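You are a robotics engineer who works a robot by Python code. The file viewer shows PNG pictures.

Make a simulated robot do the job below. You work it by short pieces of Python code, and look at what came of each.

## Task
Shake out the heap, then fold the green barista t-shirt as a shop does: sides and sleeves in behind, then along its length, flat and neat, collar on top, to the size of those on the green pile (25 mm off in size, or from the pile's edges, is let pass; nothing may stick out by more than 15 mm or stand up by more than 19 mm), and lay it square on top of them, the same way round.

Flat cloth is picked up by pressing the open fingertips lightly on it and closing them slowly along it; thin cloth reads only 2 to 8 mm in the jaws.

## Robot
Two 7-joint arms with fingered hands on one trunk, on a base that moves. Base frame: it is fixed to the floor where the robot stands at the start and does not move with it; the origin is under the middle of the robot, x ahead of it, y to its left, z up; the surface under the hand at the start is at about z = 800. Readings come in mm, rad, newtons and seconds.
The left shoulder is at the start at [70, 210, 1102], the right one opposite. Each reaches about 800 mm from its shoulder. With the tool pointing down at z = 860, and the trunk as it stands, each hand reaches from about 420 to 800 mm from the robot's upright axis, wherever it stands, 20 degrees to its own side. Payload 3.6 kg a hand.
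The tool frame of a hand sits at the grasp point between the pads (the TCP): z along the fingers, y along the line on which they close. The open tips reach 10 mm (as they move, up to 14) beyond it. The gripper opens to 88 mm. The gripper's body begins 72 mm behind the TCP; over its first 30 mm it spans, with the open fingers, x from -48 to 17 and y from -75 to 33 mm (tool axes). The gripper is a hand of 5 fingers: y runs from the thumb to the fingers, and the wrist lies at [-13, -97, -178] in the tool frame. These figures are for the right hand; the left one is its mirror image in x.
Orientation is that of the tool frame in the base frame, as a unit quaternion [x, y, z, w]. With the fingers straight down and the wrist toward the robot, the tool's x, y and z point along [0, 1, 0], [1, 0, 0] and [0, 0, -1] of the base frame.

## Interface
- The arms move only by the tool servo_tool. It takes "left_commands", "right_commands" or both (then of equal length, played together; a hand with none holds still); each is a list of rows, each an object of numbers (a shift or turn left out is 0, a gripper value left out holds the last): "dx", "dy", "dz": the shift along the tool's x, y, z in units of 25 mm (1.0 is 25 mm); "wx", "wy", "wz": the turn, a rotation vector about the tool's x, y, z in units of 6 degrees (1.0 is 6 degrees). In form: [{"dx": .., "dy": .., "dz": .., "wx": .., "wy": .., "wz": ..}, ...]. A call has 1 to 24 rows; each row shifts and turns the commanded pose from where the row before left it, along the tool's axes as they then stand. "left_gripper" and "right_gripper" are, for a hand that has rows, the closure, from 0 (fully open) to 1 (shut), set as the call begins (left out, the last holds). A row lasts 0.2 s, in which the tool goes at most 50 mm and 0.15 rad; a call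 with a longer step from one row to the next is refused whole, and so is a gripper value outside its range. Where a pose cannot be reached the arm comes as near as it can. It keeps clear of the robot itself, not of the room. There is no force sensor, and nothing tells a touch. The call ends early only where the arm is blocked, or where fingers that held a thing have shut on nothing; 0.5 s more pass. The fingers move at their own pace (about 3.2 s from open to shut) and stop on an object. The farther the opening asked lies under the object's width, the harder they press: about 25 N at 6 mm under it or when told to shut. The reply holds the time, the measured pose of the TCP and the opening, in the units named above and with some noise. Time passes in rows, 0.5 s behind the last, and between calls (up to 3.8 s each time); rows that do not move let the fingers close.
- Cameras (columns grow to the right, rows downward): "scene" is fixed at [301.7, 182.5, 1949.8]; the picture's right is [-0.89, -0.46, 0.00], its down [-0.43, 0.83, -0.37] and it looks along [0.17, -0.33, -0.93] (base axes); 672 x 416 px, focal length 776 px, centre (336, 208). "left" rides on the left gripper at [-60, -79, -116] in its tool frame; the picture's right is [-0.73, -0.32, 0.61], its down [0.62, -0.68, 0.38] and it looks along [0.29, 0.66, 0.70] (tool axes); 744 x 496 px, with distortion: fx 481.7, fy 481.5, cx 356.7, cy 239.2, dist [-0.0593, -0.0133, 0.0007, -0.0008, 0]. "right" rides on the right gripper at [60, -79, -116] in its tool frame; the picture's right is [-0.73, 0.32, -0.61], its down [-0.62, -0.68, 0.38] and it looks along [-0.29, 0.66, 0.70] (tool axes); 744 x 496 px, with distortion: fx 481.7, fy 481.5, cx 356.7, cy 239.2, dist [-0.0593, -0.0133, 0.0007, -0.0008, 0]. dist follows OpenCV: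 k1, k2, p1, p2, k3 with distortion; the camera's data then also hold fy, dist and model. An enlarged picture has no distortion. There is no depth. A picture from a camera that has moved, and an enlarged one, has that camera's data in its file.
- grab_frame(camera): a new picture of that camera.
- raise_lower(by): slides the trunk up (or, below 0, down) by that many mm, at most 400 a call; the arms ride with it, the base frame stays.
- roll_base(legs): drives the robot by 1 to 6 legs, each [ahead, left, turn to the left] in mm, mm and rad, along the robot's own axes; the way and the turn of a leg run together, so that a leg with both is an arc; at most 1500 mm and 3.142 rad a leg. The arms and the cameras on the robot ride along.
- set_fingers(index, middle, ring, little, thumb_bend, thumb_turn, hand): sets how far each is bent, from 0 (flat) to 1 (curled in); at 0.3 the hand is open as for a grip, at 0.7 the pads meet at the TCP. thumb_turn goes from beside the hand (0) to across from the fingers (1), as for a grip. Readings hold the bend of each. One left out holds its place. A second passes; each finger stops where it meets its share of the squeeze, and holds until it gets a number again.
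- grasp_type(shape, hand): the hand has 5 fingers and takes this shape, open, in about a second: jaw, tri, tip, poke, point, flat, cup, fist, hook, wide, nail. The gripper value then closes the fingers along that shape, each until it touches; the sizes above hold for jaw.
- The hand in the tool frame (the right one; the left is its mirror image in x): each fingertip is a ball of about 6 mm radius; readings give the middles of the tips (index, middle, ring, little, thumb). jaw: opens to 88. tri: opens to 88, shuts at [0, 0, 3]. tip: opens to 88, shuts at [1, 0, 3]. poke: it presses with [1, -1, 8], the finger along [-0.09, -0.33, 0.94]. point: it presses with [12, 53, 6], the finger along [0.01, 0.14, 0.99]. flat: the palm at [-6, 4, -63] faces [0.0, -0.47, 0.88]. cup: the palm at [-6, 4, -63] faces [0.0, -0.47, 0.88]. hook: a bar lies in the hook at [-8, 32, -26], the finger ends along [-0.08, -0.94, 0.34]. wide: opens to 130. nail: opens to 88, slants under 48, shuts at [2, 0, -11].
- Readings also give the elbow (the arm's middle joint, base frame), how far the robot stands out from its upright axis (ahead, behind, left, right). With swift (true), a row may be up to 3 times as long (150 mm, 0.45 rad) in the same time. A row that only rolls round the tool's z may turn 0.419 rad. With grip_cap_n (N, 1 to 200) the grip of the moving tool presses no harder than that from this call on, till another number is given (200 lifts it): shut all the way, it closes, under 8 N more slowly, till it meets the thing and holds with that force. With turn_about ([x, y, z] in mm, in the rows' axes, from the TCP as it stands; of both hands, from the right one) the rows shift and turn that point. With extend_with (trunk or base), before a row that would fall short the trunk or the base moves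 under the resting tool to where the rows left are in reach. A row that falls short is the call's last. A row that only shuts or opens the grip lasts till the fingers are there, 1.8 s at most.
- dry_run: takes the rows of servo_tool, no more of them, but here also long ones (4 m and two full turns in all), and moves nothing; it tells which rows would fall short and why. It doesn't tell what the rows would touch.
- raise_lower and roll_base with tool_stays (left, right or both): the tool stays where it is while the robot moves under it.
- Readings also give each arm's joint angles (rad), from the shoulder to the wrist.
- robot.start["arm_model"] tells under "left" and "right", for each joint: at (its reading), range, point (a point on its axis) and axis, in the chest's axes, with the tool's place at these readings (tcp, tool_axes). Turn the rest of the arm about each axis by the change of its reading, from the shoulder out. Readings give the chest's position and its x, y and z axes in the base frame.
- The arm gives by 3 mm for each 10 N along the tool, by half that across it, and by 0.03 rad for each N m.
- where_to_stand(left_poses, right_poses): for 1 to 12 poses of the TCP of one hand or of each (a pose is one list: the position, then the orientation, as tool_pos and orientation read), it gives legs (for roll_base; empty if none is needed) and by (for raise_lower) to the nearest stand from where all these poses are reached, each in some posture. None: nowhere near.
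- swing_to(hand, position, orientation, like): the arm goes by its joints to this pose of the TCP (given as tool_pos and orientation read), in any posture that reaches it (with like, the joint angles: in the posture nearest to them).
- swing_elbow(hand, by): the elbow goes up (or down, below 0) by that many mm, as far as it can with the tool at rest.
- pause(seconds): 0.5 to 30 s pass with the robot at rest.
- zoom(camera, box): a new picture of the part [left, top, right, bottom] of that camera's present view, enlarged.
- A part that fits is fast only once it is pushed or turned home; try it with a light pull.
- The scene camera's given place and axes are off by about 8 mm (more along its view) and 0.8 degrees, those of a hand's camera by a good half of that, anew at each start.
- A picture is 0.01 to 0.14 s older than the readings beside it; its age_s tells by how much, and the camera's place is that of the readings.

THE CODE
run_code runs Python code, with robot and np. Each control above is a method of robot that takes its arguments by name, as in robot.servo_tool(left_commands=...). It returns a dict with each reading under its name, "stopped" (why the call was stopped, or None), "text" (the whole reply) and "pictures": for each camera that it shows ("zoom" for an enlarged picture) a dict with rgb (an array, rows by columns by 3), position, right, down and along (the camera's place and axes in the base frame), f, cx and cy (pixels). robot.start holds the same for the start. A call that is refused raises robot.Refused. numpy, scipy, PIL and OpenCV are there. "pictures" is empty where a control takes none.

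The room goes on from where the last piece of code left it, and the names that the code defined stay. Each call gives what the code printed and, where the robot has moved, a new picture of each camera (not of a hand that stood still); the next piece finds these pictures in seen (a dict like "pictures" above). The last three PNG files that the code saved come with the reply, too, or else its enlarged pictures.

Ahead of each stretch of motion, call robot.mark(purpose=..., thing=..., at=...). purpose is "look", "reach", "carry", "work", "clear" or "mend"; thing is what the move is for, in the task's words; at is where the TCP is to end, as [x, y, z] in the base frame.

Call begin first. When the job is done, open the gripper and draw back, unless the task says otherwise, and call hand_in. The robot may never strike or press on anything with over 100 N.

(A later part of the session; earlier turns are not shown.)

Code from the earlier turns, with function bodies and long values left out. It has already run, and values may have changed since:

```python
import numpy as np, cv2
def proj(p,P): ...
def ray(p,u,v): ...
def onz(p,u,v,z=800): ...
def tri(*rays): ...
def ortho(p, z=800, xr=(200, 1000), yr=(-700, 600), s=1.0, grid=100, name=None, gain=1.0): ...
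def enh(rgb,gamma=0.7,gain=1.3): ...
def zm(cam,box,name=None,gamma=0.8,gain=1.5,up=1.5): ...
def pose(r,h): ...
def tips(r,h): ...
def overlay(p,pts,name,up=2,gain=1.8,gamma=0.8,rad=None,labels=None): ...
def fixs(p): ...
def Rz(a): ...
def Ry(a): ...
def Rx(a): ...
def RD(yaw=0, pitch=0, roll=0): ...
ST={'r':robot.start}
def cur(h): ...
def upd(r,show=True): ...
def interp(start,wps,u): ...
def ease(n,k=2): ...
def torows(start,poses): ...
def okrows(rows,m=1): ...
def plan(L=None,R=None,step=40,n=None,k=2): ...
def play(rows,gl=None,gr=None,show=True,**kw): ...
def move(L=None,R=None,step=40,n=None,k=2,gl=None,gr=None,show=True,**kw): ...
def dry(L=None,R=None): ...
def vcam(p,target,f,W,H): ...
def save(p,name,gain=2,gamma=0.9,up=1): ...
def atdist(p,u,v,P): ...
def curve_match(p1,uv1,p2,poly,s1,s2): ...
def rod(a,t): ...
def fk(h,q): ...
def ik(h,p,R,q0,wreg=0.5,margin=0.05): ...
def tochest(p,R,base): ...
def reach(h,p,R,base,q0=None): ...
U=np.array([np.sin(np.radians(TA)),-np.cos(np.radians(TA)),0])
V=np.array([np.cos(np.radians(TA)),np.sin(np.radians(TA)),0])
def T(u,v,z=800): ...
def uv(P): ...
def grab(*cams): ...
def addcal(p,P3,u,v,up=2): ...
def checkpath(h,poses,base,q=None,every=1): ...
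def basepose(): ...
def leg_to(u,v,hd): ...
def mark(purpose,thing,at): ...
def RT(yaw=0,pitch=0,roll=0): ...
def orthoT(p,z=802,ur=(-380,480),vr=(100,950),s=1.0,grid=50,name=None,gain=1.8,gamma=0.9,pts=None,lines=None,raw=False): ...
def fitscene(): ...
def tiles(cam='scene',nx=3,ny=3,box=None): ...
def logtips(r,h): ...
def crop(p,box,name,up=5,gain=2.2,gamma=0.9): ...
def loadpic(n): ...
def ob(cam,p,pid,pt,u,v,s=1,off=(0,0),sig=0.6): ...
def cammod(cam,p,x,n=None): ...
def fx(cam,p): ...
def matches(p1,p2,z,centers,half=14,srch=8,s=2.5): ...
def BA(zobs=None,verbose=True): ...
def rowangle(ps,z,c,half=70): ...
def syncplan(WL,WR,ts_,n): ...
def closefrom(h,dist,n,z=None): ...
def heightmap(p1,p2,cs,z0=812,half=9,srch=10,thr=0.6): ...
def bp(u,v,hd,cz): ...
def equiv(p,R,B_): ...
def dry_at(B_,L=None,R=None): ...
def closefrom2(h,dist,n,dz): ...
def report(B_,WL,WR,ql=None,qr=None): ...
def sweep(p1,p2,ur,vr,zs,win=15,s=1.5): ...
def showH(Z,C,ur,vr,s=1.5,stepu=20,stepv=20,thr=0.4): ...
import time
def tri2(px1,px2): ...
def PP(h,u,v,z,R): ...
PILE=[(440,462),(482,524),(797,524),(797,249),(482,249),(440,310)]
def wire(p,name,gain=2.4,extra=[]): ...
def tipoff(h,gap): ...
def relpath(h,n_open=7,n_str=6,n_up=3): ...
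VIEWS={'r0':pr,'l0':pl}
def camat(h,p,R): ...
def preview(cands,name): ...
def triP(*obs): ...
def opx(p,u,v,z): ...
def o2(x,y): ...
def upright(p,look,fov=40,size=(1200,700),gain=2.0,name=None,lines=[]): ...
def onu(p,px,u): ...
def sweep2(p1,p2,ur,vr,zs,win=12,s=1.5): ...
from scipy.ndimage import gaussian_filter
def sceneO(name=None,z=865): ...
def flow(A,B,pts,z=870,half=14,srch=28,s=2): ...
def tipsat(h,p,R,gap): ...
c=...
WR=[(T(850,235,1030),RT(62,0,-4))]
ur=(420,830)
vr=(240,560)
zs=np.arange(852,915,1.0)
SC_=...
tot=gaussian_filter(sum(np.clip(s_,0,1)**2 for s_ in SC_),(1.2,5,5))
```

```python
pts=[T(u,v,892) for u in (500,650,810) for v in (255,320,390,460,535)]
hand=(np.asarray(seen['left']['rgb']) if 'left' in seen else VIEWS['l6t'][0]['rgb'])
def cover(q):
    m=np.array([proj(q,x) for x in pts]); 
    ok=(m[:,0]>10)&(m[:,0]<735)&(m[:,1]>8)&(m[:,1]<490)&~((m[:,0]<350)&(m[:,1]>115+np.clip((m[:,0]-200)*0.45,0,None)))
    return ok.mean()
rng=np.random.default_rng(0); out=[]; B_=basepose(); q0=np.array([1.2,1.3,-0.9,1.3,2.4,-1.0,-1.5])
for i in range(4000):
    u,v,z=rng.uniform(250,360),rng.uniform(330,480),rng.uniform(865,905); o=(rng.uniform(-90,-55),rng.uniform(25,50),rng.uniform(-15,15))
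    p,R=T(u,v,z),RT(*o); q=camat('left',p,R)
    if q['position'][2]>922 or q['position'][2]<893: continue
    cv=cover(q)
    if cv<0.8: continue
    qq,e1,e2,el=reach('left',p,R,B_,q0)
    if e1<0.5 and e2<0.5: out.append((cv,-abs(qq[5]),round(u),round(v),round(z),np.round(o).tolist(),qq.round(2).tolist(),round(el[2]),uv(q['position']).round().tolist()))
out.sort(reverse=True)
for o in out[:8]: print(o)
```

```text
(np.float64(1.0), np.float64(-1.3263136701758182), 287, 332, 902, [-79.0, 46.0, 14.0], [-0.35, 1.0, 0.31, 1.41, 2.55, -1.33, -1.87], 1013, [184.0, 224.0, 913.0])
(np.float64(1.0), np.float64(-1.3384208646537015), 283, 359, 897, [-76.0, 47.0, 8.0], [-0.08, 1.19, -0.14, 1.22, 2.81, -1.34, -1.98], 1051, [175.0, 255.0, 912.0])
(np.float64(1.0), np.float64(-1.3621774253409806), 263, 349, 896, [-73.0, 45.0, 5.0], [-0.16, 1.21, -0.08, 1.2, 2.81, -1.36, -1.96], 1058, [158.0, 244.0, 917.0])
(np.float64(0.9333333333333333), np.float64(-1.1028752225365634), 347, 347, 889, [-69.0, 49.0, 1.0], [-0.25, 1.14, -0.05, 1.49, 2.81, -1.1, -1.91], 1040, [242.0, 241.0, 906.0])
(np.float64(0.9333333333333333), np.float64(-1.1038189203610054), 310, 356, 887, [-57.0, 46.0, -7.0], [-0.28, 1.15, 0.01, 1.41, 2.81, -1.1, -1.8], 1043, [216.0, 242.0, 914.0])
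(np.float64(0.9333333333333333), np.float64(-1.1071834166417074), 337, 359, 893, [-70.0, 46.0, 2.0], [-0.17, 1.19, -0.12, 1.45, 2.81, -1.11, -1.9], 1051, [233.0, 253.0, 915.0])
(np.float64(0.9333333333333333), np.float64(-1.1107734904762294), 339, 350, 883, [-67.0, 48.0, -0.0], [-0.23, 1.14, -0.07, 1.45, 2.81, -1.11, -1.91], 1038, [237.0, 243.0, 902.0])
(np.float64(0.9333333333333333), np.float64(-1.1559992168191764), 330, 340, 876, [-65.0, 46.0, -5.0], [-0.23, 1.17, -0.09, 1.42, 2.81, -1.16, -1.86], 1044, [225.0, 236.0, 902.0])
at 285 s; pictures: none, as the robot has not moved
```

```python
def prep(v,sc=None):
    """stitch tiles to one pinhole picture and band-pass it"""
    ps=v if isinstance(v,list) else [v]
    o=np.asarray(ps[0]['position']); a=T(625,390,875)-o; dist=np.linalg.norm(a); a/=dist
    if len(ps)==1 or dist<200: a=np.asarray(ps[0]['along'],float); dist=140
    rt=np.cross(a,V); rt/=np.linalg.norm(rt); dn=np.cross(a,rt)
    f=dist*2.2; W=1500
    xx,yy=np.meshgrid(np.arange(W)+.5-W/2,np.arange(W)+.5-W/2); Pw=o+(a+xx[...,None]/f*rt+yy[...,None]/f*dn)*200
    hp=np.zeros((W,W),np.float32); mk=np.zeros((W,W),np.float32)
    for q in ps:
        m=np.clip(proj(q,Pw),-1e4,1e4).astype(np.float32)
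        rgb=cv2.GaussianBlur(np.ascontiguousarray(q['rgb']).astype(np.float32),(0,0),0.8)
        A=cv2.remap(rgb,m[...,0]-.5,m[...,1]-.5,cv2.INTER_LINEAR,borderMode=cv2.BORDER_REPLICATE)
        ok=(m[...,0]>1)&(m[...,1]>1)&(m[...,0]<q['rgb'].shape[1]-1)&(m[...,1]<q['rgb'].shape[0]-1)
        lg=np.log(A[...,1]+5); b=cv2.GaussianBlur(lg,(0,0),1.6)-cv2.GaussianBlur(lg,(0,0),6.5)
        b=b/np.sqrt(cv2.GaussianBlur(b*b,(0,0),7)+1e-6)
        Ab=cv2.GaussianBlur(A,(0,0),2); gr=(Ab[...,1]>Ab[...,0]*1.22)|((Ab[...,1]>Ab[...,0]*0.97)&(Ab[...,1]>95)&(Ab[...,2]>Ab[...,0]*0.8))
        hp[ok]=b[ok]; mk[ok]=gr[ok]
    return dict(position=o,right=rt,down=dn,along=a,f=f,cx=W/2,cy=W/2,hp=hp,mk=mk)
def slant(PV,pairs,us,vs,zs=np.arange(854,912,1.25),half=10):
    g=np.arange(-half,half+.1,1.25); gu,gv=np.meshgrid(g,g); gu,gv=gu.ravel(),gv.ravel(); w=np.exp(-(gu**2+gv**2)/(2*(half*.7)**2)); w/=w.sum()
    sl=np.array([(a,b) for a in (-.5,-.25,0,.25,.5) for b in (-.5,-.25,0,.25,.5)])
    dz=(zs[:,None,None]+sl[None,:,0,None]*gu+sl[None,:,1,None]*gv).reshape(-1,len(gu))
    Zo=np.full((len(vs),len(us)),np.nan); Co=np.zeros_like(Zo)
    for j,v in enumerate(vs):
        for i,u in enumerate(us):
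            Pw=(u+gu)[None,:,None]*U+(v+gv)[None,:,None]*V+dz[...,None]*np.array([0,0,1.]); S={}
            for k,c in PV.items():
                m0=proj(c,T(u,v,880)).astype(int)
                if m0.min()<0 or m0.max()>=1500 or c['mk'][max(0,m0[1]-25):m0[1]+25,max(0,m0[0]-25):m0[0]+25].mean()<0.3: continue
                m=(proj(c,Pw)-.5).astype(np.float32)
                a=cv2.remap(c['hp'],m[...,0],m[...,1],cv2.INTER_LINEAR); ok=cv2.remap(c['mk'],m[...,0],m[...,1],cv2.INTER_NEAREST)@w>0.9
                a=a-(a@w)[:,None]; S[k]=(a/np.sqrt((a*a)@w+1e-9)[:,None],ok)
            tot=np.zeros(len(dz)); n=0
            for a,b in pairs:
                if a in S and b in S: tot+=np.clip((S[a][0]*S[b][0])@w,0,1)**2*(S[a][1]&S[b][1]); n+=1
            if n:
                tot=tot.reshape(len(zs),-1)-0.02*n*(sl**2).sum(1)[None]; k=np.unravel_index(tot.argmax(),tot.shape); Zo[j,i]=zs[k[0]]; Co[j,i]=np.sqrt(max(0,tot.max()))
    return Zo,Co
def showG(Z,C,us,vs,thr=0.5):
    print('     '+' '.join('%4d'%u for u in us))
    for j,v in enumerate(vs): print('%4d '%v+' '.join('%4d'%round(Z[j,i]) if C[j,i]>thr else '   .' for i in range(len(us))))
t0=time.time()
PV={k:prep(VIEWS[k]) for k in ['r10t','r9t','l6t','s12t','s13t','l5','l4','r7']}
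us=np.arange(450,811,20); vs=np.arange(525,254,-15)
Z,C=slant(PV,[('r10t','l6t'),('r10t','s12t'),('r10t','s13t'),('r10t','r9t'),('l6t','r9t'),('l6t','l5'),('r9t','r7'),('l5','l4'),('r9t','s13t'),('l5','s13t'),('r10t','r7')],us,vs)
showG(Z,C,us,vs,0.52); print(time.time()-t0)
```

```text
450  470  490  510  530  550  570  590  610  630  650  670  690  710  730  750  770  790  810
 525    .    .    .    .  888  876  879  868  854  858  875  854    .  855    .    .    .  858    .
 510    .    .    .  876  888  893  890  888  886  873  859    .  885  886  883  880  879  882    .
 495    .    .    .  874  883  886  885  883  885  854    .  885  878  882    .  879  879  883    .
 480    .    .    .    .  889  890  855  890  866    .  876  878  874  873  875  878  878  889    .
 465    .    .  868    .  888  894  896  865  912    .  878  875  874  873  874  873  876  883    .
 450    .  859  869    .  889  883  889  890  896    .  886  898  895  872  869  870  875  882    .
 435    .  862    .    .  882    .  895  886  890  890  890  888  875  876  866  869  870  879    .
 420    .  862    .    .  868  883  903  874  889  902  888  855  864  873  866  866  869  876    .
 405    .    .    .    .    .    .  896  890  910  886  883  875  875    .  866  866  869  878    .
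 390    .    .    .  885    .    .  854  890  886  884  884  873  865    .  868  868  870  878    .
 375    .    .    .  883    .  903  854  888  884  882  859  875  870  876  872  872  873  879    .
 360    .    .    .    .    .  870  904  886  885  884  884  886  878  882  879  875  876  883  884
 345    .    .    .    .    .  873  906  874  873  892  890  890  886  884  882  880  879  885    .
 330    .    .    .    .    .  886  890  869  893  890  888  885  882  879  878  875  878  885    .
 315    .    .    .    .  883  888  863  889  886  885  882  878  876  873  874  875  879  886    .
 300    .    .    .  866  884  863  886  886  884  882  879  876  875  875  876  878  882  886    .
 285    .    .    .  865  885  886  888  888  886  903  883  882  880  879    .    .    .  888    .
 270    .    .    .    .  883  889  890  892  893  893  906  888  904  888    .    .    .    .    .
 255    .    .    .    .    .  886  856    .  855  890  876  876    .    .    .    .    .    .    .
15.944596529006958
at 285 s; pictures: none, as the robot has not moved
```

```python
def slantvol(PV,pairs,us,vs,zs,half=10):
    g=np.arange(-half,half+.1,1.25); gu,gv=np.meshgrid(g,g); gu,gv=gu.ravel(),gv.ravel(); w=np.exp(-(gu**2+gv**2)/(2*(half*.7)**2)); w/=w.sum()
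    sl=np.array([(a,b) for a in (-.5,-.25,0,.25,.5) for b in (-.5,-.25,0,.25,.5)])
    dz=(zs[:,None,None]+sl[None,:,0,None]*gu+sl[None,:,1,None]*gv).reshape(-1,len(gu))
    VOL=np.zeros((len(vs),len(us),len(zs),len(sl)),np.float32)
    for j,v in enumerate(vs):
        for i,u in enumerate(us):
            Pw=(u+gu)[None,:,None]*U+(v+gv)[None,:,None]*V+dz[...,None]*np.array([0,0,1.]); S={}
            for k,c in PV.items():
                m0=proj(c,T(u,v,880)).astype(int)
                if m0.min()<0 or m0.max()>=1500 or c['mk'][max(0,m0[1]-25):m0[1]+25,max(0,m0[0]-25):m0[0]+25].mean()<0.3: continue
                m=(proj(c,Pw)-.5).astype(np.float32)
                a=cv2.remap(c['hp'],m[...,0],m[...,1],cv2.INTER_LINEAR); ok=cv2.remap(c['mk'],m[...,0],m[...,1],cv2.INTER_NEAREST)@w>0.9
                a=a-(a@w)[:,None]; S[k]=(a/np.sqrt((a*a)@w+1e-9)[:,None],ok)
            tot=np.zeros(len(dz))
            for a,b in pairs:
                if a in S and b in S: tot+=np.clip((S[a][0]*S[b][0])@w,0,1)**2*(S[a][1]&S[b][1])
            VOL[j,i]=tot.reshape(len(zs),-1)
    return VOL,sl
def sgm(VOL,zs,step,lam=0.006,free=2.5,it=30):
    D=-np.sqrt(VOL.max(-1)); D-=D.min(-1,keepdims=True); d=np.abs(zs[:,None]-zs[None]); P=lam*np.clip(d-free,0,None)**2/ (step/10); P=np.minimum(P,1.0)
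    M={k:np.zeros_like(D) for k in 'LRUD'}; opp=dict(L='R',R='L',U='D',D='U')
    for _ in range(it):
        tot=D+sum(M.values()); N={}
        for k in M:
            m=((tot-M[opp[k]])[...,:,None]+P).min(-2); m-=m.min(-1,keepdims=True); o=np.zeros_like(m)
            if k=='L': o[:,1:]=m[:,:-1]
            if k=='R': o[:,:-1]=m[:,1:]
            if k=='U': o[1:]=m[:-1]
            if k=='D': o[:-1]=m[1:]
            N[k]=0.5*M[k]+0.5*o
        M=N
    k=(D+sum(M.values())).argmin(-1); return zs[k],np.take_along_axis(np.sqrt(VOL.max(-1)),k[...,None],-1)[...,0]
t0=time.time()
us=np.arange(450,811,10); vs=np.arange(525,254,-10); zs=np.arange(854,912,1.25)
PAIRS=[('r10t','l6t'),('r10t','s12t'),('r10t','s13t'),('r10t','r9t'),('l6t','r9t'),('l6t','l5'),('r9t','r7'),('l5','l4'),('r9t','s13t'),('l5','s13t'),('r10t','r7')]
VOL,sl=slantvol(PV,PAIRS,us,vs,zs)
Z,C=sgm(VOL,zs,10,lam=0.002)
showG(Z[:,::2],C[:,::2],us[::2],vs,0.3); print(time.time()-t0, np.median(Z), Z[C>0.3].max())
```

```text
450  470  490  510  530  550  570  590  610  630  650  670  690  710  730  750  770  790  810
 525    .    .    .  875  888  888  879  880  872  865  875    .    .    .    .    .    .  862    .
 515    .    .  866  874  889  893  890  890  880  872  870  884  883    .    .  878  878  865    .
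 505    .    .  860  874  885  892  889  885  883  872    .  883  883  886  882  880  880  882    .
 495    .    .    .  874  883  886  885  883  884    .  882  879  878  882  880  879  879  883    .
 485    .    .    .    .  886  888  885  886    .  870  876  875  875  874  875  878  878  882    .
 475    .    .    .  874  890  890  889  890  878  873  878  874  873  873  875  875  878  884    .
 465    .    .  868  875  888  894  896  890  882    .  878  875  874  873  874  873  876  883    .
 455    .    .  872  872  878  886  890  893    .    .  883  879  875  870  873  870  875  882    .
 445    .  860  869  868  872  880  886  889  894  893  888  883  878  872  872  870  874  882    .
 435    .  862  865  870  868  875  882  886  890  890  890  888  875  876  869  869  870  879    .
 425    .  862  862  863  868  883  890  896  888  889  888  885  876  874  866  866  869  876    .
 415    .  862  860  862  868  882  888  890  890  889  886  880  874  872  868  866  869  876    .
 405    .    .  859  859  870  883  896  890  890  886  883  875  875    .  866  866  869  878    .
 395    .    .  860  858  869  880  895  890  888  884  882  876    .    .  868  869  869  878    .
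 385    .    .  860  860  872  878  885  889  885  883  888  872  872  873  869  869  870  878  885
 375    .    .  860  860  873  884  885  888  884  882  882  875  875  876  872  872  873  879  888
 365    .    .    .  870    .  890  886  886  884  882  882  884  880  879  876  874  876  882  885
 355    .    .    .  873  876  892  886  886  885  886  886  889  884  883  882  879  878  884  884
 345    .    .    .  879  879  886  888  886  889  892  890  890  886  884  882  880  879  885  885
 335    .    .    .    .  880  886  890  893  893  893  889  888  884  882  879  878  878  885  889
 325    .    .    .  879  882  888  890  893  892  889  885  883  879  876  876  875  878  885    .
 315    .    .    .  879  883  888  890  889  886  885  882  878  876  873  874  875  879  886    .
 305    .    .    .  878  884  884  888  886  884  883  879  876  875  874  875  876  882  886    .
 295    .    .    .  868  883  884  886  886  884  882  879  878  875  875    .  879  883  886    .
 285    .    .    .  865  884  886  888  888  886  884  883  882  880  879    .    .    .  888    .
 275    .    .    .  864  884  889  889  890  890  892  890  889  888  884    .    .    .    .    .
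 265    .    .    .    .  880  890  892  892  893  893  890  886  892  886    .    .    .    .    .
 255    .    .    .    .    .  886    .    .    .  890  888  878    .    .    .    .    .    .    .
30.608858108520508 879.0 899.0
at 285 s; pictures: none, as the robot has not moved
```

```python
for o in [(-80,22,0),(-70,22,0),(-60,22,0)]:
    R_=RT(*o); p_=T(635,440,884)-R_@np.array([8,89,-16.])
    print(o,uv(p_).round()); report(basepose(),[(p_+[0,0,60],R_),(p_,R_)],[cur('right')])
mark('reach','ridge on the green barista t-shirt',p_)
r=upd(robot.grasp_type(shape='flat',hand='left'))
print(r['left_fingertips'],r['left_bend'])
```

```text
(-80, 22, 0) [561. 419. 836.]
[ 637. -123.] -8 1171.0 
   L 0(0.97,1.62,-0.73;z1070) 0(0.90,1.50,-0.70;z1041) 
   R 0(1.25,2.33,-0.94;z1200)
(-70, 22, 0) [566. 406. 836.]
[ 637. -123.] -8 1171.0 
   L 0(1.05,1.80,-0.47;z1085) 0(0.98,1.68,-0.43;z1053) 
   R 0(1.25,2.33,-0.94;z1200)
(-60, 22, 0) [573. 395. 836.]
[ 637. -123.] -8 1171.0 
   L 0(1.08,1.96,-0.40;z1076) 0(1.02,1.84,-0.28;z1054) 
   R 0(1.25,2.33,-0.94;z1200)
t 286.1 stopped None
  left [540.5, -360.3, 1035.1] [0.972, 0.203, 0.119, -0.024] open 0.0 elbow [206.0, -168.0, 1163.1] q [1.471, 1.115, -1.311, 1.662, 1.78, -1.096, -0.768]
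  right [378.7, -796.1, 1029.8] [0.157, 0.987, -0.007, 0.036] open 87.5 elbow [190.0, -1136.0, 1200.0] q [1.848, 1.262, -1.726, 2.351, 1.737, -0.941, -0.176]
  base [-10.6, -648.2, 0.028] chest [-8.0, -647.9, 1171.0]
[[-10.1, 79.9, -18.3], [8.5, 86.2, -13.5], [27.0, 78.2, -16.8], [45.5, 60.7, -27.2], [-41.8, 41.6, -36.6]] [0.02, 0.03, 0.03, 0.03, 0.71, 0.14]
at 286 s; pictures: scene, left
```

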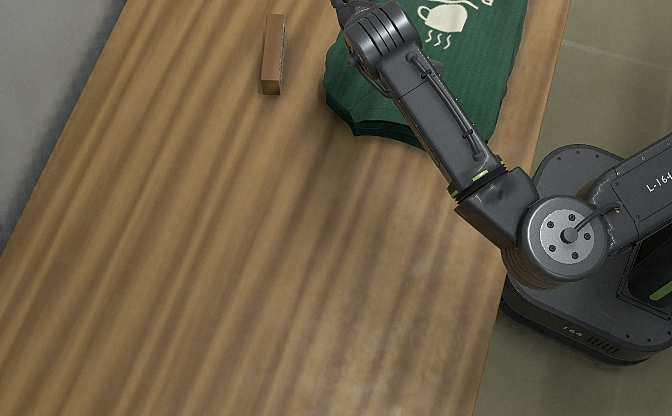

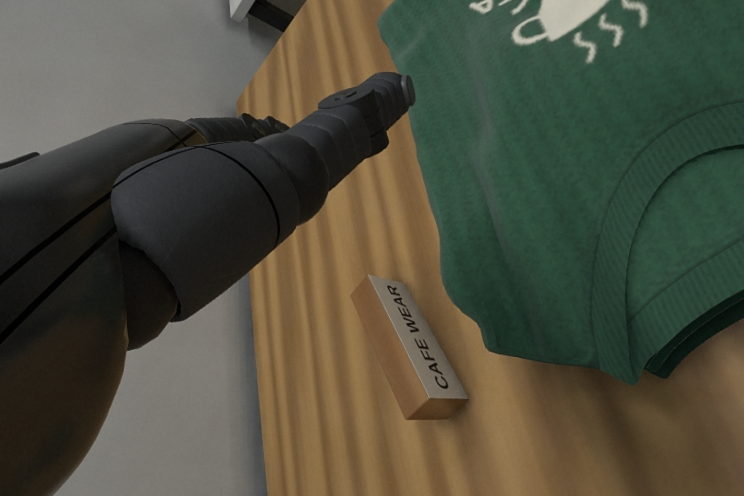

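```python
Rf=RT(-78,26.5,0); ftf=np.array(ST['r']['left_fingertips'])
pf=T(628,450,885)-Rf@ftf[1]
print(uv(pf).round(),[uv(pf+Rf@f).round(1).tolist() for f in ftf],'cam',uv(pf+Rf@np.array([-60,-79,-116.])).round(),'wrist',uv(pf+Rf@np.array([13,-97,-178.])).round())
WL=[(pf+[0,0,95]-22*U+8*V,RT(-77,18,4)),(pf+[0,0,30],Rf),(pf+[0,0,12],Rf),(pf,Rf)]
rows=syncplan(WL,None,[0,0.33,0.62,0.8,1],16)
d=robot.dry_run(left_commands=rows['left']); print(d['text'][:160])
assert 'every row is in reach' in d['text']
mark('work','ridge on the green barista t-shirt',pf)
r=play(rows)
p,R=cur('left'); print(uv(p).round(1),r['left_bend'],[uv(p+R@np.array(f)).round().tolist() for f in r['left_fingertips']])
```

```text
[560. 427. 834.] [[624.3, 430.2, 886.5], [628.0, 450.0, 885.0], [615.7, 466.3, 884.4], [592.0, 480.2, 885.9], [589.3, 390.4, 885.8]] cam [453. 343. 903.] wrist [395. 405. 950.]
every row is in reach
left fingertips at the last pose, as now bent (base frame): [[533.0, -539.0, 885.0], [554.0, -540.0, 885.0], [567.0, -526.0, 884.0], [576.
t 289.7 stopped None
  left [517.9, -477.3, 834.2] [0.955, 0.188, 0.046, 0.225] open 80.5 elbow [206.0, -207.0, 1033.0] q [0.796, 0.902, -1.141, 1.482, 2.258, -0.668, -1.377]
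  right [378.7, -796.3, 1029.8] [0.157, 0.987, -0.006, 0.036] open 87.5 elbow [190.0, -1136.0, 1201.0] q [1.845, 1.262, -1.728, 2.351, 1.735, -0.939, -0.176]
  base [-10.6, -648.2, 0.028] chest [-8.1, -648.1, 1172.0]
[560.  427.1 834.2] [0.0, 0.0, 0.0, 0.01, 0.7, 0.0] [[624.0, 431.0, 889.0], [630.0, 451.0, 890.0], [617.0, 468.0, 889.0], [592.0, 480.0, 888.0], [591.0, 399.0, 891.0]]
at 290 s; pictures: scene, left
```

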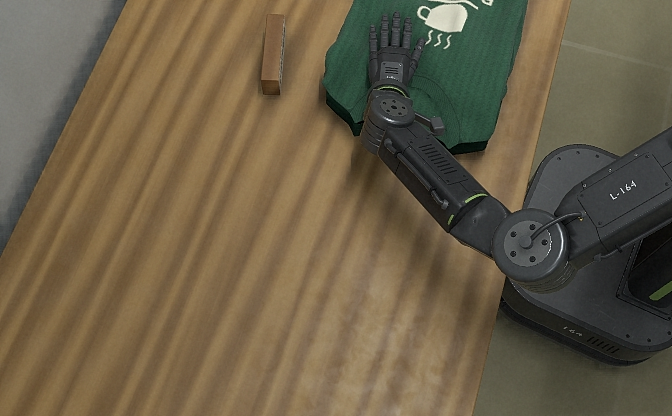

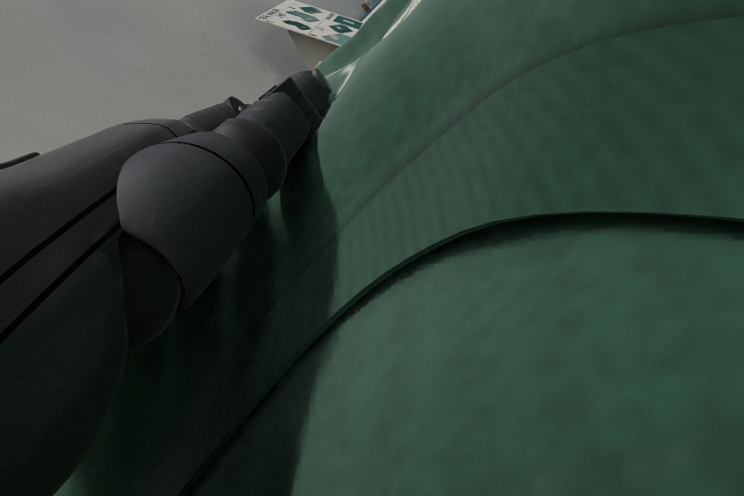

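```python
zc=zm('left',[245,0,385,93],None)
cam=upright(fx('left',zc),np.asarray(fx('left',zc)['position'])+200*ray(fx('left',zc),372,170)[1],fov=17,size=(1000,800),gain=1.8,name='/tmp/a.png')
print(uv(ray(fx('left',zc),372,120)[0]).round(),ray(fx('left',zc),372,120)[1]@np.c_[U,V,[0,0,1]])
```

```text
[455. 342. 901.] [0.96121175 0.27483959 0.02313355]
at 295 s; pictures: a.png
```

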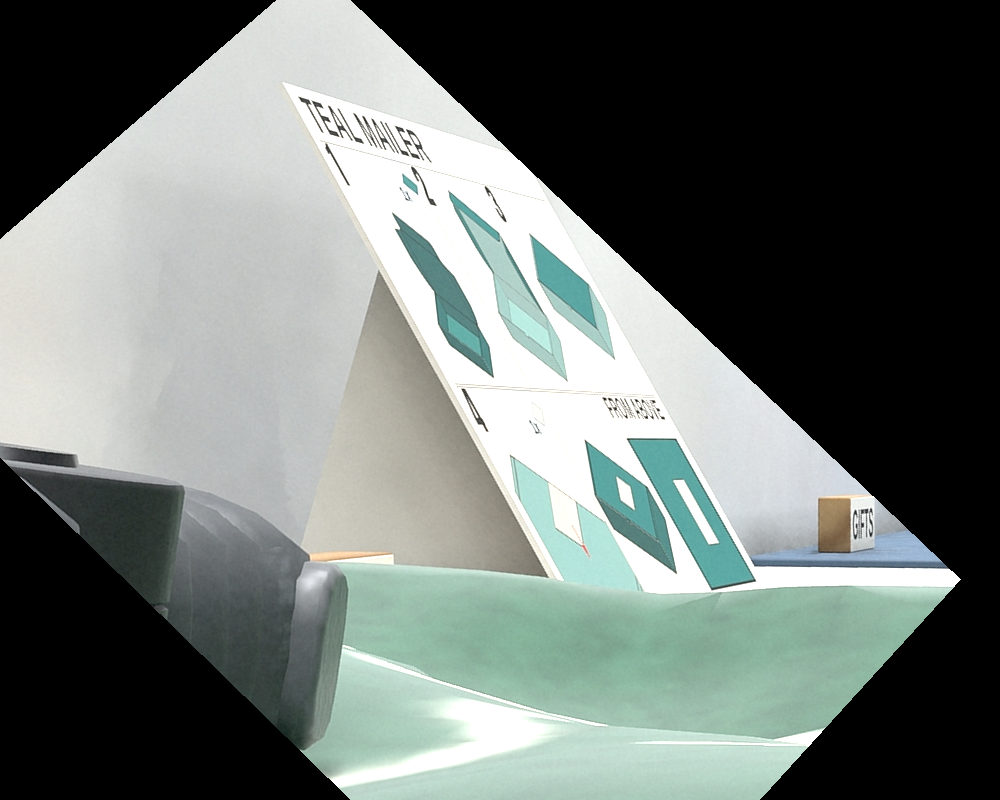

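```python
p,R=cur('left')
mark('work','ridge on the green barista t-shirt',p-[0,0,7])
r=play({'left':torows((p,R),[(p-[0,0,d],R) for d in (2.5,5,7,7)])},show=False)
p2,R2=cur('left'); print(uv(p2).round(1),r['left_bend'],[uv(p2+R2@np.array(f)).round().tolist() for f in r['left_fingertips']],r['stopped'])
WL=[(p2+[0,0,45],R),(T(450,470,1035),RT(-76,0,14))]
mark('clear','folded green barista t-shirt',WL[-1][0])
r=play(syncplan(WL,None,[0,0.3,1],12))
VIEWS['l7t']=[fx('left',t) for t in tiles('left',2,3,(330,0,744,496))]
VIEWS['r11t']=[fx('right',t) for t in tiles('right',2,3,(120,0,520,400))]
VIEWS['s14t']=sceneO()
orthoT(VIEWS['r11t'],z=880,ur=(400,860),vr=(220,580),s=2.3,name='/tmp/a.png',lines=[PILE],gain=2.4)
orthoT(VIEWS['l7t'],z=880,ur=(400,860),vr=(220,580),s=2.3,name='/tmp/b.png',lines=[PILE],gain=2.4)
P_=[(u,v) for v in (520,480,460,440,410,380,330) for u in (530,560,590,620)]
print('r'); flow(VIEWS['r10t'],VIEWS['r11t'],P_,z=886,half=10,srch=10)
print('l'); flow(VIEWS['l6t'],VIEWS['l7t'],P_,z=886,half=10,srch=10)
```

```text
[560.2 427.3 827.3] [0.0, 0.0, 0.0, 0.0, 0.7, 0.0] [[624.0, 431.0, 882.0], [629.0, 451.0, 883.0], [618.0, 468.0, 882.0], [593.0, 481.0, 882.0], [591.0, 399.0, 884.0]] None
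t 299.8 stopped None
  left [541.9, -361.2, 1035.2] [0.971, 0.207, 0.116, -0.024] open 0.0 elbow [208.0, -170.0, 1162.0] q [1.47, 1.107, -1.309, 1.656, 1.777, -1.1, -0.757]
  right [378.7, -796.1, 1029.8] [0.157, 0.987, -0.007, 0.036] open 87.5 elbow [190.0, -1136.0, 1200.0] q [1.847, 1.262, -1.726, 2.351, 1.737, -0.941, -0.176]
  base [-10.6, -648.2, 0.028] chest [-8.0, -647.8, 1171.2]
r
(530,520): +1.5 +1.5 [0.69]
(560,520): +0.0 +3.5 [0.80]
(590,520): +0.0 +1.0 [0.61]
(620,520): -0.5 +0.0 [0.49]
(530,480): +6.0 +2.5 [0.79]
(560,480): -10.0 +2.0 [0.64]
(590,480): +1.0 +3.5 [0.39]
(620,480): +1.0 -0.5 [0.96]
(530,460): +1.5 +0.0 [0.44]
(560,460): -8.5 -1.0 [0.45]
(590,460): +5.0 -4.5 [0.56]
(620,460): +0.5 +0.0 [0.97]
(530,440): +2.0 -0.5 [0.51]
(560,440): -0.5 +1.5 [0.71]
(590,440): +0.0 +1.5 [0.34]
(620,440): +4.0 -3.5 [0.72]
(530,410): +0.5 +1.0 [0.75]
(560,410): +0.0 +1.0 [0.64]
(590,410): +3.5 -4.0 [0.65]
(620,410): +1.5 -0.5 [0.94]
(530,380): +0.0 +1.0 [0.90]
(560,380): +0.5 +0.5 [0.90]
(590,380): +4.0 -3.0 [0.96]
(620,380): +1.0 -1.0 [0.96]
(530,330): +0.0 +1.0 [0.91]
(560,330): +0.0 +0.5 [0.78]
(590,330): +0.0 +0.5 [0.85]
(620,330): +0.0 +0.5 [0.87]
l
(530,520): -0.5 +2.5 [0.89]
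(560,520): +0.5 +2.5 [0.92]
(590,520): +1.5 +2.5 [0.87]
(620,520): +1.5 +2.0 [0.89]
(530,480): +0.0 +0.5 [0.62]
(560,480): -1.0 +2.0 [0.52]
(590,480): -8.0 -10.0 [0.40]
(620,480): -2.0 +0.5 [0.75]
(530,460): +0.0 +0.5 [0.81]
(560,460): -0.5 +0.5 [0.81]
(590,460): -1.5 +0.0 [0.64]
(620,460): +7.5 -1.0 [0.49]
(530,440): +0.5 +0.5 [0.96]
(560,440): +0.5 +0.0 [0.91]
(590,440): +0.5 +0.0 [0.79]
(620,440): -3.0 -0.5 [0.77]
(530,410): +0.5 +0.0 [0.95]
(560,410): -0.5 +0.0 [0.92]
(590,410): -1.5 -1.5 [0.86]
(620,410): -1.5 -0.5 [0.87]
(530,380): +0.0 +0.0 [0.97]
(560,380): -0.5 +0.0 [0.87]
(590,380): -2.5 +0.0 [0.84]
(620,380): +0.0 +0.0 [0.96]
(530,330): +7.0 -1.5 [1.00]
(560,330): +3.0 +1.0 [0.99]
(590,330): +0.0 -1.0 [1.00]
(620,330): +2.0 +0.5 [1.00]
at 300 s; pictures: scene, left, a.png, b.png
```

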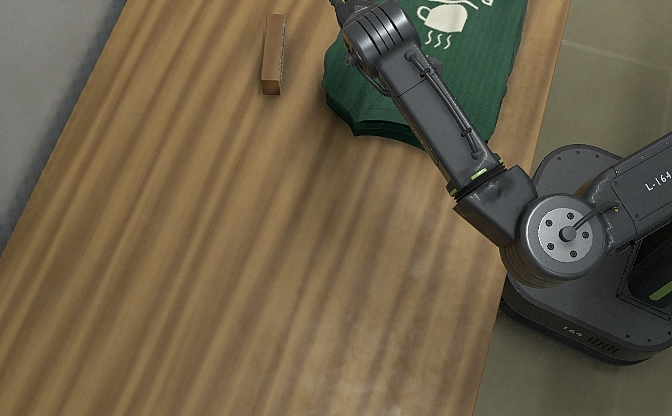

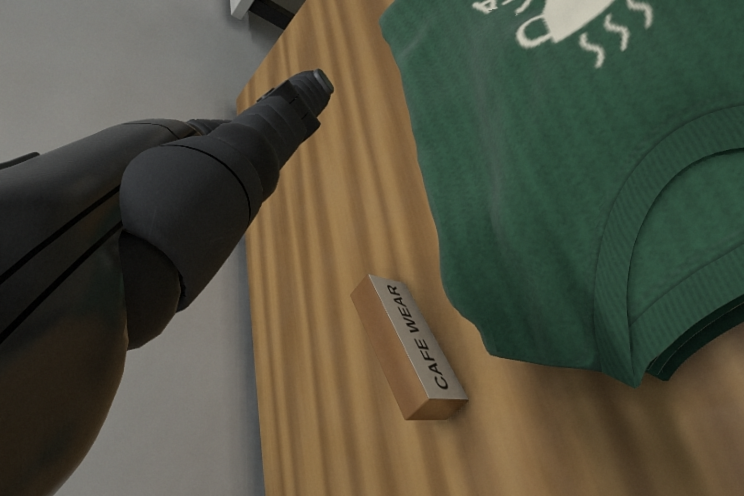

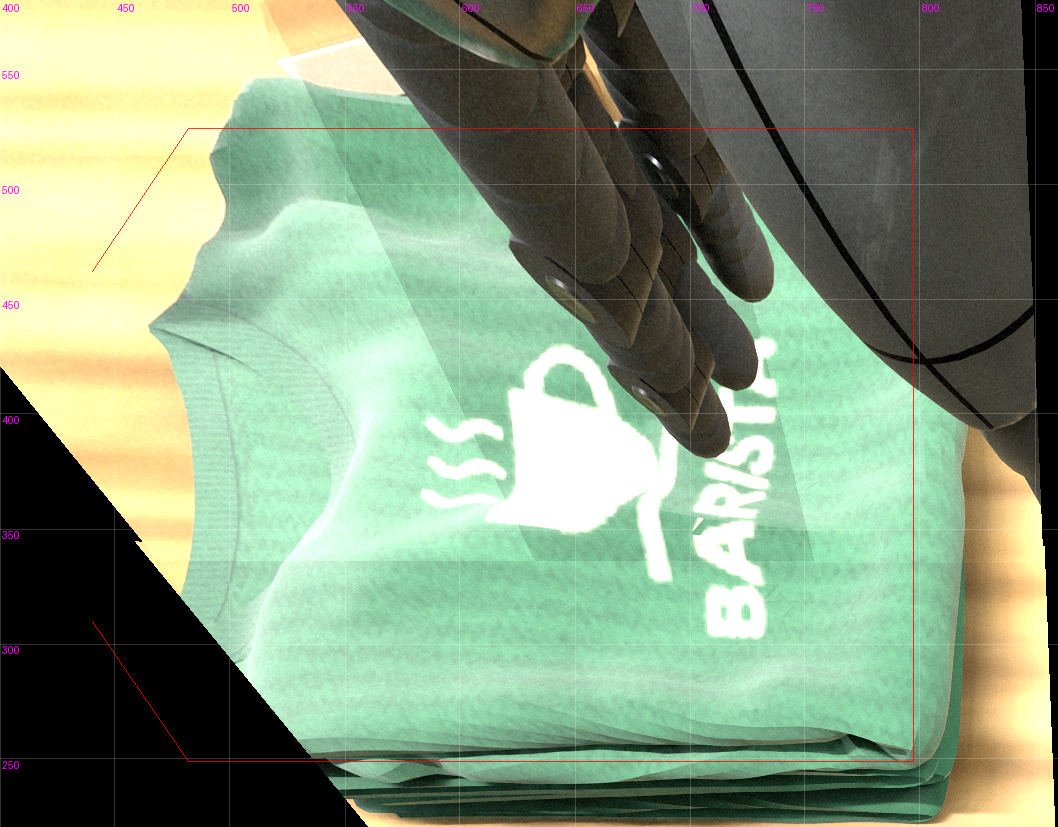

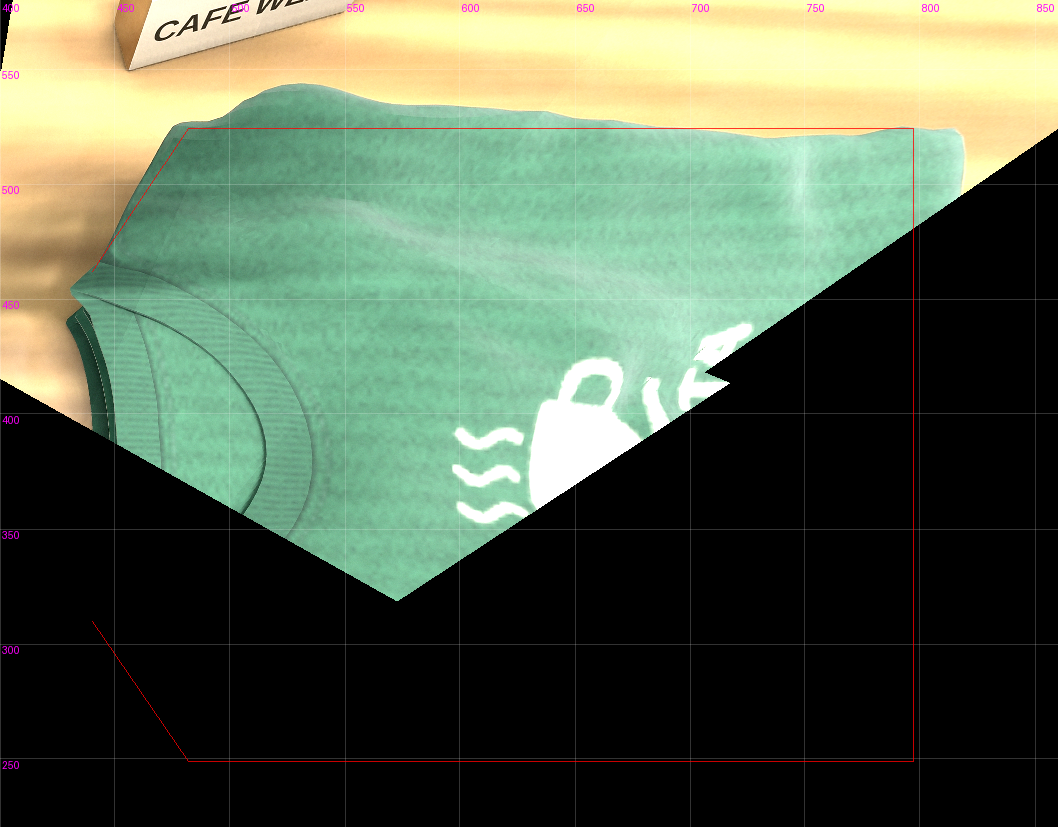

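```python
for k in ['r11t','l7t','s14t']: PV[k]=prep(VIEWS[k])
us=np.arange(500,681,10); vs=np.arange(525,254,-10)
VOL2,sl=slantvol({k:PV[k] for k in ['r11t','l7t','s14t']},[('r11t','l7t'),('r11t','s14t')],us,vs,zs)
Z2,C2=sgm(VOL2,zs,10,lam=0.002)
showG(Z2,C2,us,vs,0.3)
# same pairs before the pat
VOL1,sl=slantvol({k:PV[k] for k in ['r10t','l6t','s13t']},[('r10t','l6t'),('r10t','s13t')],us,vs[:16],zs)
Z1,C1=sgm(VOL1,zs,10,lam=0.002); showG(Z1,C1,us,vs[:16],0.3)
orthoT(VIEWS['r11t'],z=845,ur=(700,860),vr=(220,420),s=4,grid=20,name='/tmp/a.png',gain=3)
orthoT(VIEWS['r0z'],z=845,ur=(700,860),vr=(220,420),s=4,grid=20,name='/tmp/b.png',gain=3)
orthoT(VIEWS['l7t'],z=845,ur=(400,520),vr=(370,560),s=4,grid=20,name='/tmp/c.png',gain=3)
```

```text
500  510  520  530  540  550  560  570  580  590  600  610  620  630  640  650  660  670  680
 525  866  862  862  870  870  879  883  880    .    .    .    .    .    .    .    .    .    .    .
 515  864  862  859  866  876  883  883  879  873    .    .    .    .    .    .    .    .    .    .
 505  860  863  864    .  879  882  876  874  873  875    .    .    .    .    .    .    .    .    .
 495  854  859  862  874  875  876  876  873  873  874  876    .    .    .    .    .    .    .    .
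 485  858  862    .  872  872  872  872  869  868  869  874    .    .    .    .    .    .    .    .
 475  859  862  865  863  872  874  874  872  870  870  872    .    .    .    .    .    .    .    .
 465  858  863  862  865  868  873  873  870  869  870  872  883    .    .    .    .    .    .    .
 455  863  869  873  878  882  885  873  870  869  869  886  886  885    .    .    .    .    .    .
 445  868  866  868  873  876  882  884  870  870  870  886  886  885  888    .    .    .    .    .
 435  865  870  866  869  872    .  869  872  872  872  885  886  885  885  886    .    .    .    .
 425  862  863  869  866  866    .  870  870  873    .  886  885  885  885  886  886    .    .    .
 415  860  858    .  869  864  869  882  883  884  888  888  889  888  886  886  886  883    .    .
 405  860  860  858    .  868  869  879  883  884  884  889  886  886  886  884  883  880  875    .
 395  860  860  863    .  872  873    .  883  884  886  886  885  885  884  883  880  878  876  873
 385  860  860    .  872  874  878  884  882  885  885  884  884  883  883  882  878  873  873  875
 375  860  860  866    .    .  886  888  884  885  884  884  884  883  882  883  883    .  879  878
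 365    .    .    .    .  890  892  893  886  886  885  885  884  884  882  883  883  883  884  884
 355    .    .    .    .  893  892  888  888  888  888  886  886  886  886  888  888  888  889  888
 345    .    .    .    .  894  886  888  889  889  888  890  890  893  893  892  892  892  890  889
 335    .    .    .  894  886  886  889  890  893  894  894  894  894  893  892  890  889  886  885
 325    .    .    .  886  886  888  890  892  893  893  893  892  890  889  888  885  884  883  880
 315    .    .  885  884  886  888  889  890  890  889  889  888  886  885  883  882  879  878  876
 305    .    .  882  884  886  886  888  888  888  886  886  885  884  883  882  879  878  876  875
 295  870  869  869  884  886  888  888  888  888  886  885  885  884  883  882  880  878  878  876
 285    .  865  869  885  888  888  888  889  888  888  888  886  886  886  885  884  883  884  884
 275    .  864  869  884  888  889  890  890  890  890  890  892  892  892  892  890  889  889  889
 265    .    .  865  882  888  890  892  893  893  893  893  893  893  893  894  893  892  892  892
 255    .    .    .    .    .  886    .    .    .    .    .    .    .  892  892  888  884  879    .
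      500  510  520  530  540  550  560  570  580  590  600  610  620  630  640  650  660  670  680
 525    .  866  862  858  862  872    .  876    .    .    .    .    .    .    .    .    .    .    .
 515  869  864  864  863  863  864  870  874  870    .    .    .    .    .    .    .    .    .    .
 505  864  866  866  866  866  866  866  870  870  874    .    .    .    .    .    .    .    .    .
 495  863    .    .    .  862  863  864  865  862  866    .    .    .    .    .    .    .    .    .
 485    .    .    .  874  875  878  878  873  868  866    .    .    .    .    .    .    .    .    .
 475  858  864  869  873  872  875  874  874    .    .    .  873    .    .    .    .    .    .    .
 465  865  869  874  868  868  872  869  872  874  875  874  874    .    .    .    .    .    .    .
 455  869  872  872    .  864  868  869  870  873  874  873  874  875    .    .    .    .    .    .
 445  872  868  868  872  875  878  875  869  870  872  873  874    .    .    .    .    .    .    .
 435  868  870  868  868  872    .  880  879  882  878  886  886  888  889  884    .    .    .    .
 425  863  863  870  866  870  874  886  890    .    .  886  888  888  888  889  888    .    .    .
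 415  859  862    .  869    .    .  885  888  886  889  893  890  893  889  889  886  885    .    .
 405  858  858  859    .  868    .    .    .    .  888  892  889  889  888  886  883  880  875    .
 395  860  859  863    .  872  874    .    .  888  892  890  888  885  885  883  883  879  876  873
 385  860  860    .  873  874    .  885    .  889  889  888  885  884  884  885  886  880  874  875
 375  860  860  866    .  876  885  888  892  888  888  886  884  883  883  883  882  878  875  878
at 300 s; pictures: a.png, b.png, c.png
```

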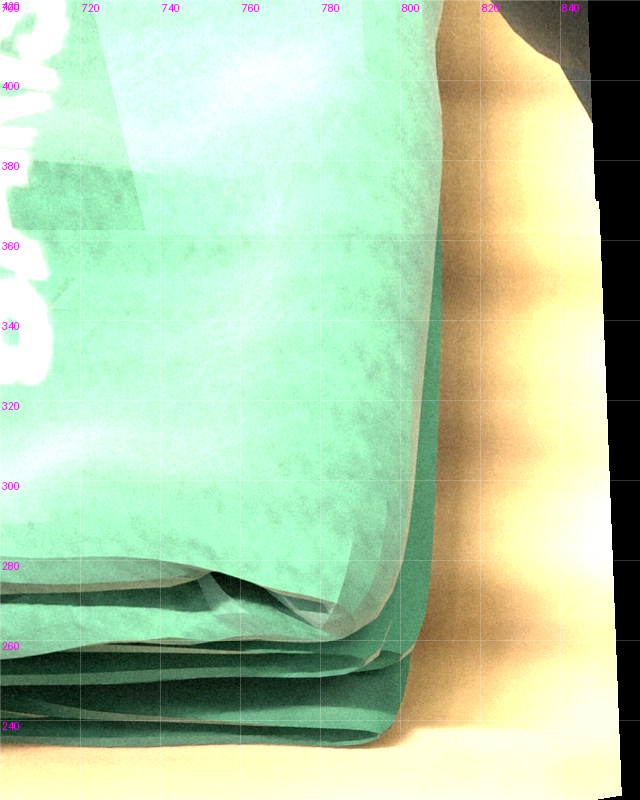

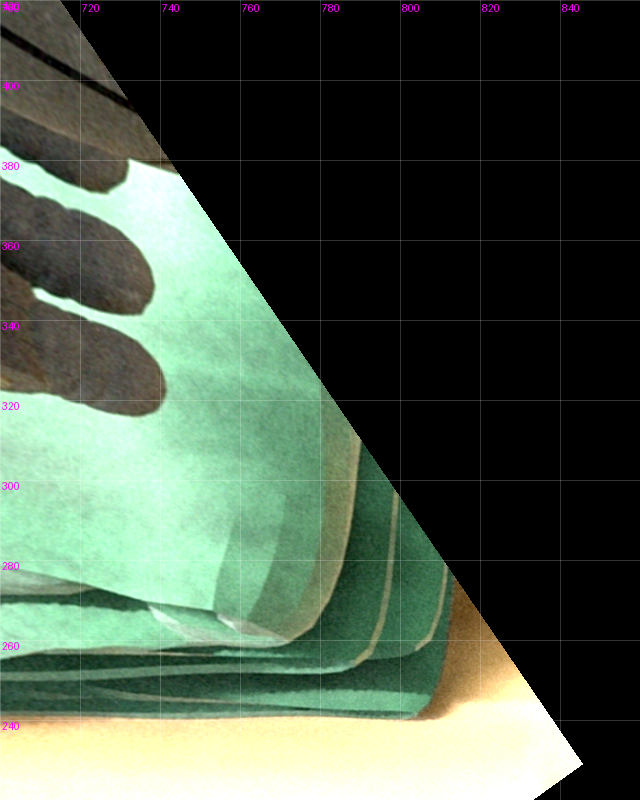

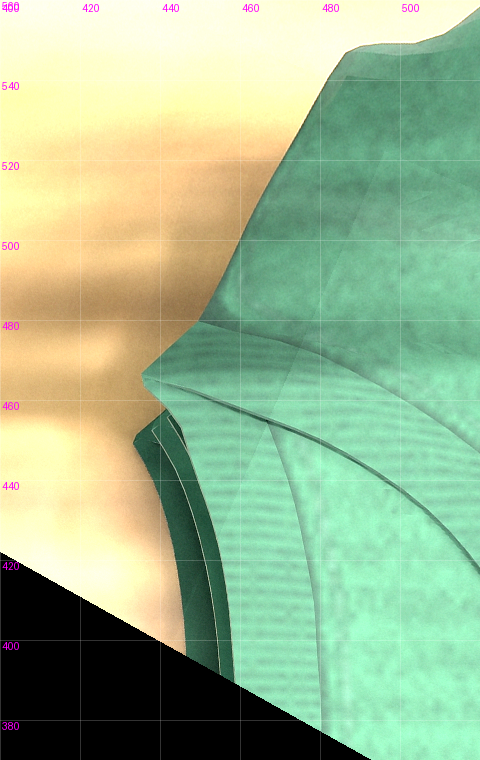

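```python
mark('reach','collar of the green barista t-shirt',T(456,384,900))
r=upd(robot.grasp_type(shape='wide',hand='left'),show=False)
ftw=np.array(r['left_fingertips']); print(ftw.tolist(),r['left_bend'],r['left_opening'])
for o in [(0,0,0),(0,0,-3),(0,0,3),(-5,0,0)]:
    Rw=RT(*o); mid=(ftw[4]+(ftw[0]+ftw[1])/2)/2; pw=T(455,384,864)-Rw@mid
    print(o,uv(pw).round(),[uv(pw+Rw@f).round().tolist() for f in ftw])
Rw=RT(0,0,0); pw=T(455,384,864)-Rw@mid
report(basepose(),[(T(448,430,980),RT(-38,0,7)),(pw+[0,0,40],Rw),(pw,Rw)],[cur('right')])
d=dry(L=[(T(448,430,980),RT(-38,0,7)),(pw+[0,0,40],Rw),(pw,Rw)])
```

```text
[[-5.0, 71.4, -11.2], [9.2, 70.9, -11.2], [22.7, 73.5, -14.3], [38.9, 64.3, -30.0], [-12.6, -62.0, -6.5]] [0.12, 0.15, 0.09, 0.0, 0.02, 0.78] 108.2
(0, 0, 0) [450. 379. 855.] [[455.0, 451.0, 866.0], [441.0, 450.0, 866.0], [427.0, 453.0, 869.0], [411.0, 444.0, 885.0], [462.0, 317.0, 862.0]]
(0, 0, -3) [450. 379. 855.] [[455.0, 451.0, 866.0], [440.0, 450.0, 866.0], [427.0, 453.0, 868.0], [410.0, 444.0, 883.0], [462.0, 317.0, 862.0]]
(0, 0, 3) [449. 379. 855.] [[455.0, 451.0, 866.0], [441.0, 450.0, 867.0], [427.0, 453.0, 871.0], [412.0, 444.0, 887.0], [462.0, 317.0, 861.0]]
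(-5, 0, 0) [449. 380. 855.] [[461.0, 451.0, 866.0], [446.0, 451.0, 866.0], [433.0, 455.0, 869.0], [416.0, 447.0, 885.0], [457.0, 317.0, 862.0]]
[ 637. -123.] -8 1171.2 
   L 0(1.21,1.98,-1.02;z1146) 0(1.19,2.20,-1.25;z1109) 0(1.16,2.14,-1.18;z1094) 
   R 0(1.25,2.33,-0.94;z1201)
every row is in reach
left fingertips at the last pose, as now bent (base frame): [[523.0, -369.0, 867.0], [521.0, -355.0, 866.0], [520.0, -341.0, 870.0], [508.0, -327.0, 885.0], [386.0, -393.0, 863.0]]
at 301 s; pictures: scene, left
```

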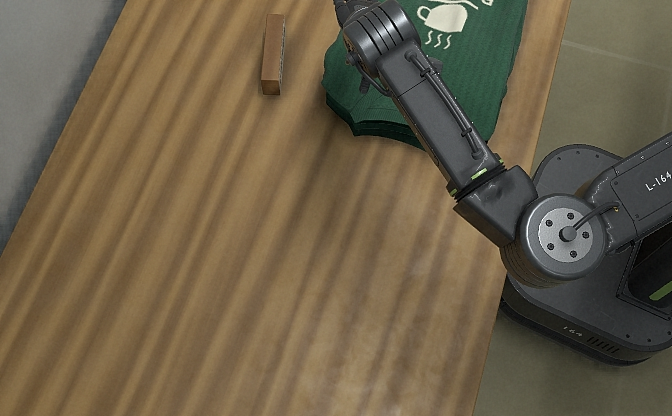

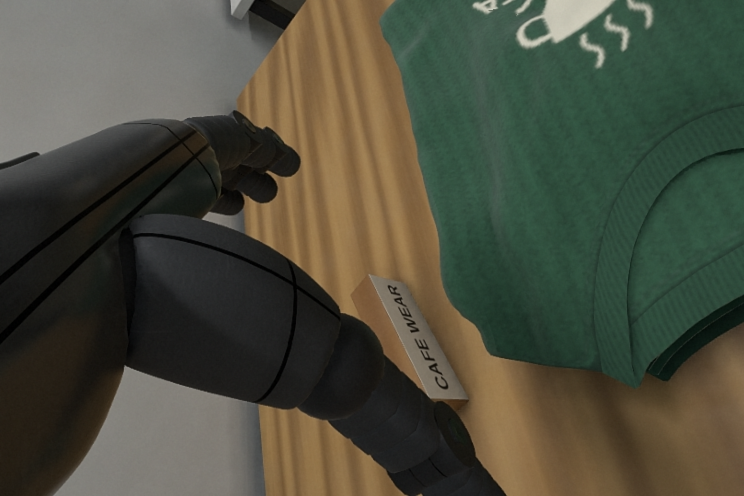

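```python
Rw=RT(-2,0,0)
WL=[(T(450,425,970),RT(-36,0,6)),(T(455,384,882),Rw)]
mark('reach','collar of the green barista t-shirt',WL[-1][0])
r=play(syncplan(WL,None,[0,0.5,1],13))
p,R=cur('left'); print(uv(p).round(1),r['left_bend'],r['left_fingertips'],[uv(p+R@np.array(f)).round(1).tolist() for f in r['left_fingertips']])
```

```text
t 304.0 stopped None
  left [457.2, -380.9, 882.2] [0.656, 0.755, 0.002, 0.0] open 129.5 elbow [178.0, -159.0, 1120.0] q [1.194, 1.187, -1.539, 2.183, 0.63, -1.169, 1.321]
  right [378.5, -796.1, 1029.8] [0.157, 0.987, -0.007, 0.036] open 87.5 elbow [191.0, -1136.0, 1200.0] q [1.847, 1.26, -1.728, 2.351, 1.737, -0.939, -0.178]
  base [-10.6, -648.2, 0.028] chest [-8.5, -647.9, 1171.6]
[454.5 384.1 882.2] [0.13, 0.15, 0.12, 0.0, 0.0, 1.0] [[-5.0, 71.4, -11.2], [9.2, 70.9, -11.2], [22.9, 70.9, -13.8], [37.8, 65.4, -31.1], [-1.2, -70.8, -12.9]] [[462.0, 455.3, 893.6], [447.8, 455.3, 893.6], [434.1, 455.7, 896.3], [419.1, 450.7, 913.6], [453.3, 313.3, 894.9]]
at 304 s; pictures: scene, left
```

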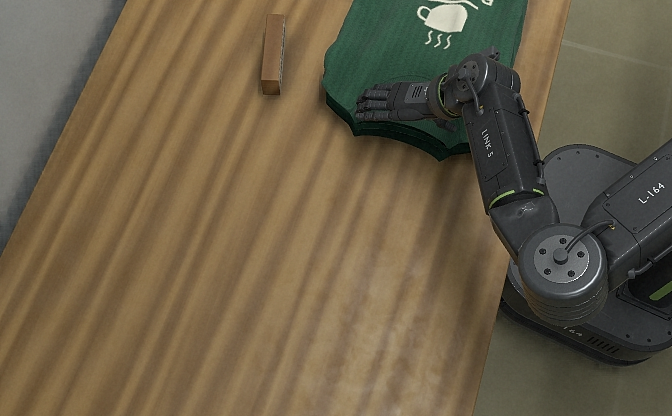

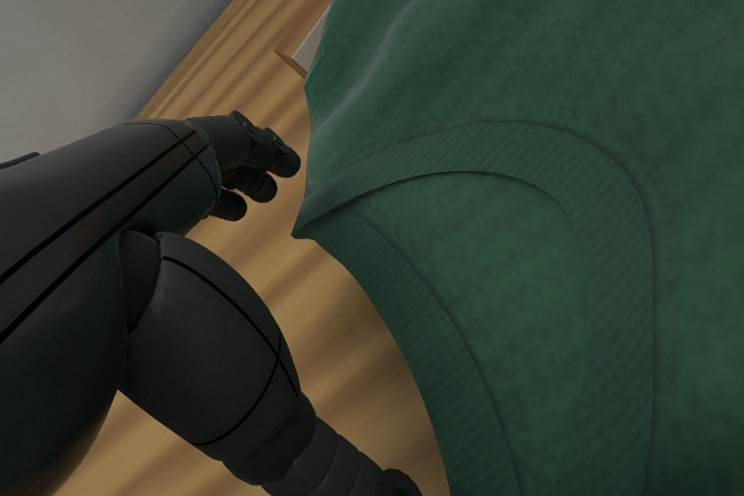

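```python
VIEWS['s15t']=sceneO('/tmp/a.png',z=875)
p,R=cur('left')
WL=[(p-[0,0,22],R),(p-[0,0,31],R),(p-[0,0,31]+5*U-1*V,R),(p-[0,0,31]+13*U-3*V,R)]
mark('work','collar of the green barista t-shirt',WL[-1][0])
r=play(syncplan(WL,None,[0,0.3,0.55,0.73,1],12))
p,R=cur('left'); print(uv(p).round(1),r['left_bend'],[uv(p+R@np.array(f)).round(1).tolist() for f in r['left_fingertips']])
VIEWS['s16t']=sceneO('/tmp/b.png',z=858)
```

```text
t 307.0 stopped None
  left [457.4, -392.6, 853.7] [0.655, 0.755, 0.005, 0.001] open 130.0 elbow [188.0, -167.0, 1104.0] q [1.126, 1.127, -1.553, 2.145, 0.534, -1.162, 1.381]
  right [378.2, -796.0, 1030.0] [0.157, 0.987, -0.007, 0.037] open 87.5 elbow [191.0, -1136.0, 1200.0] q [1.845, 1.26, -1.728, 2.349, 1.737, -0.939, -0.178]
  base [-10.6, -648.2, 0.028] chest [-9.2, -647.8, 1171.6]
[466.1 382.3 853.7] [0.14, 0.14, 0.12, 0.0, 0.0, 1.0] [[474.1, 451.3, 867.0], [459.7, 454.3, 866.2], [445.6, 453.8, 868.2], [430.6, 448.6, 885.6], [465.0, 311.4, 866.0]]
at 307 s; pictures: scene, left, a.png, b.png
```

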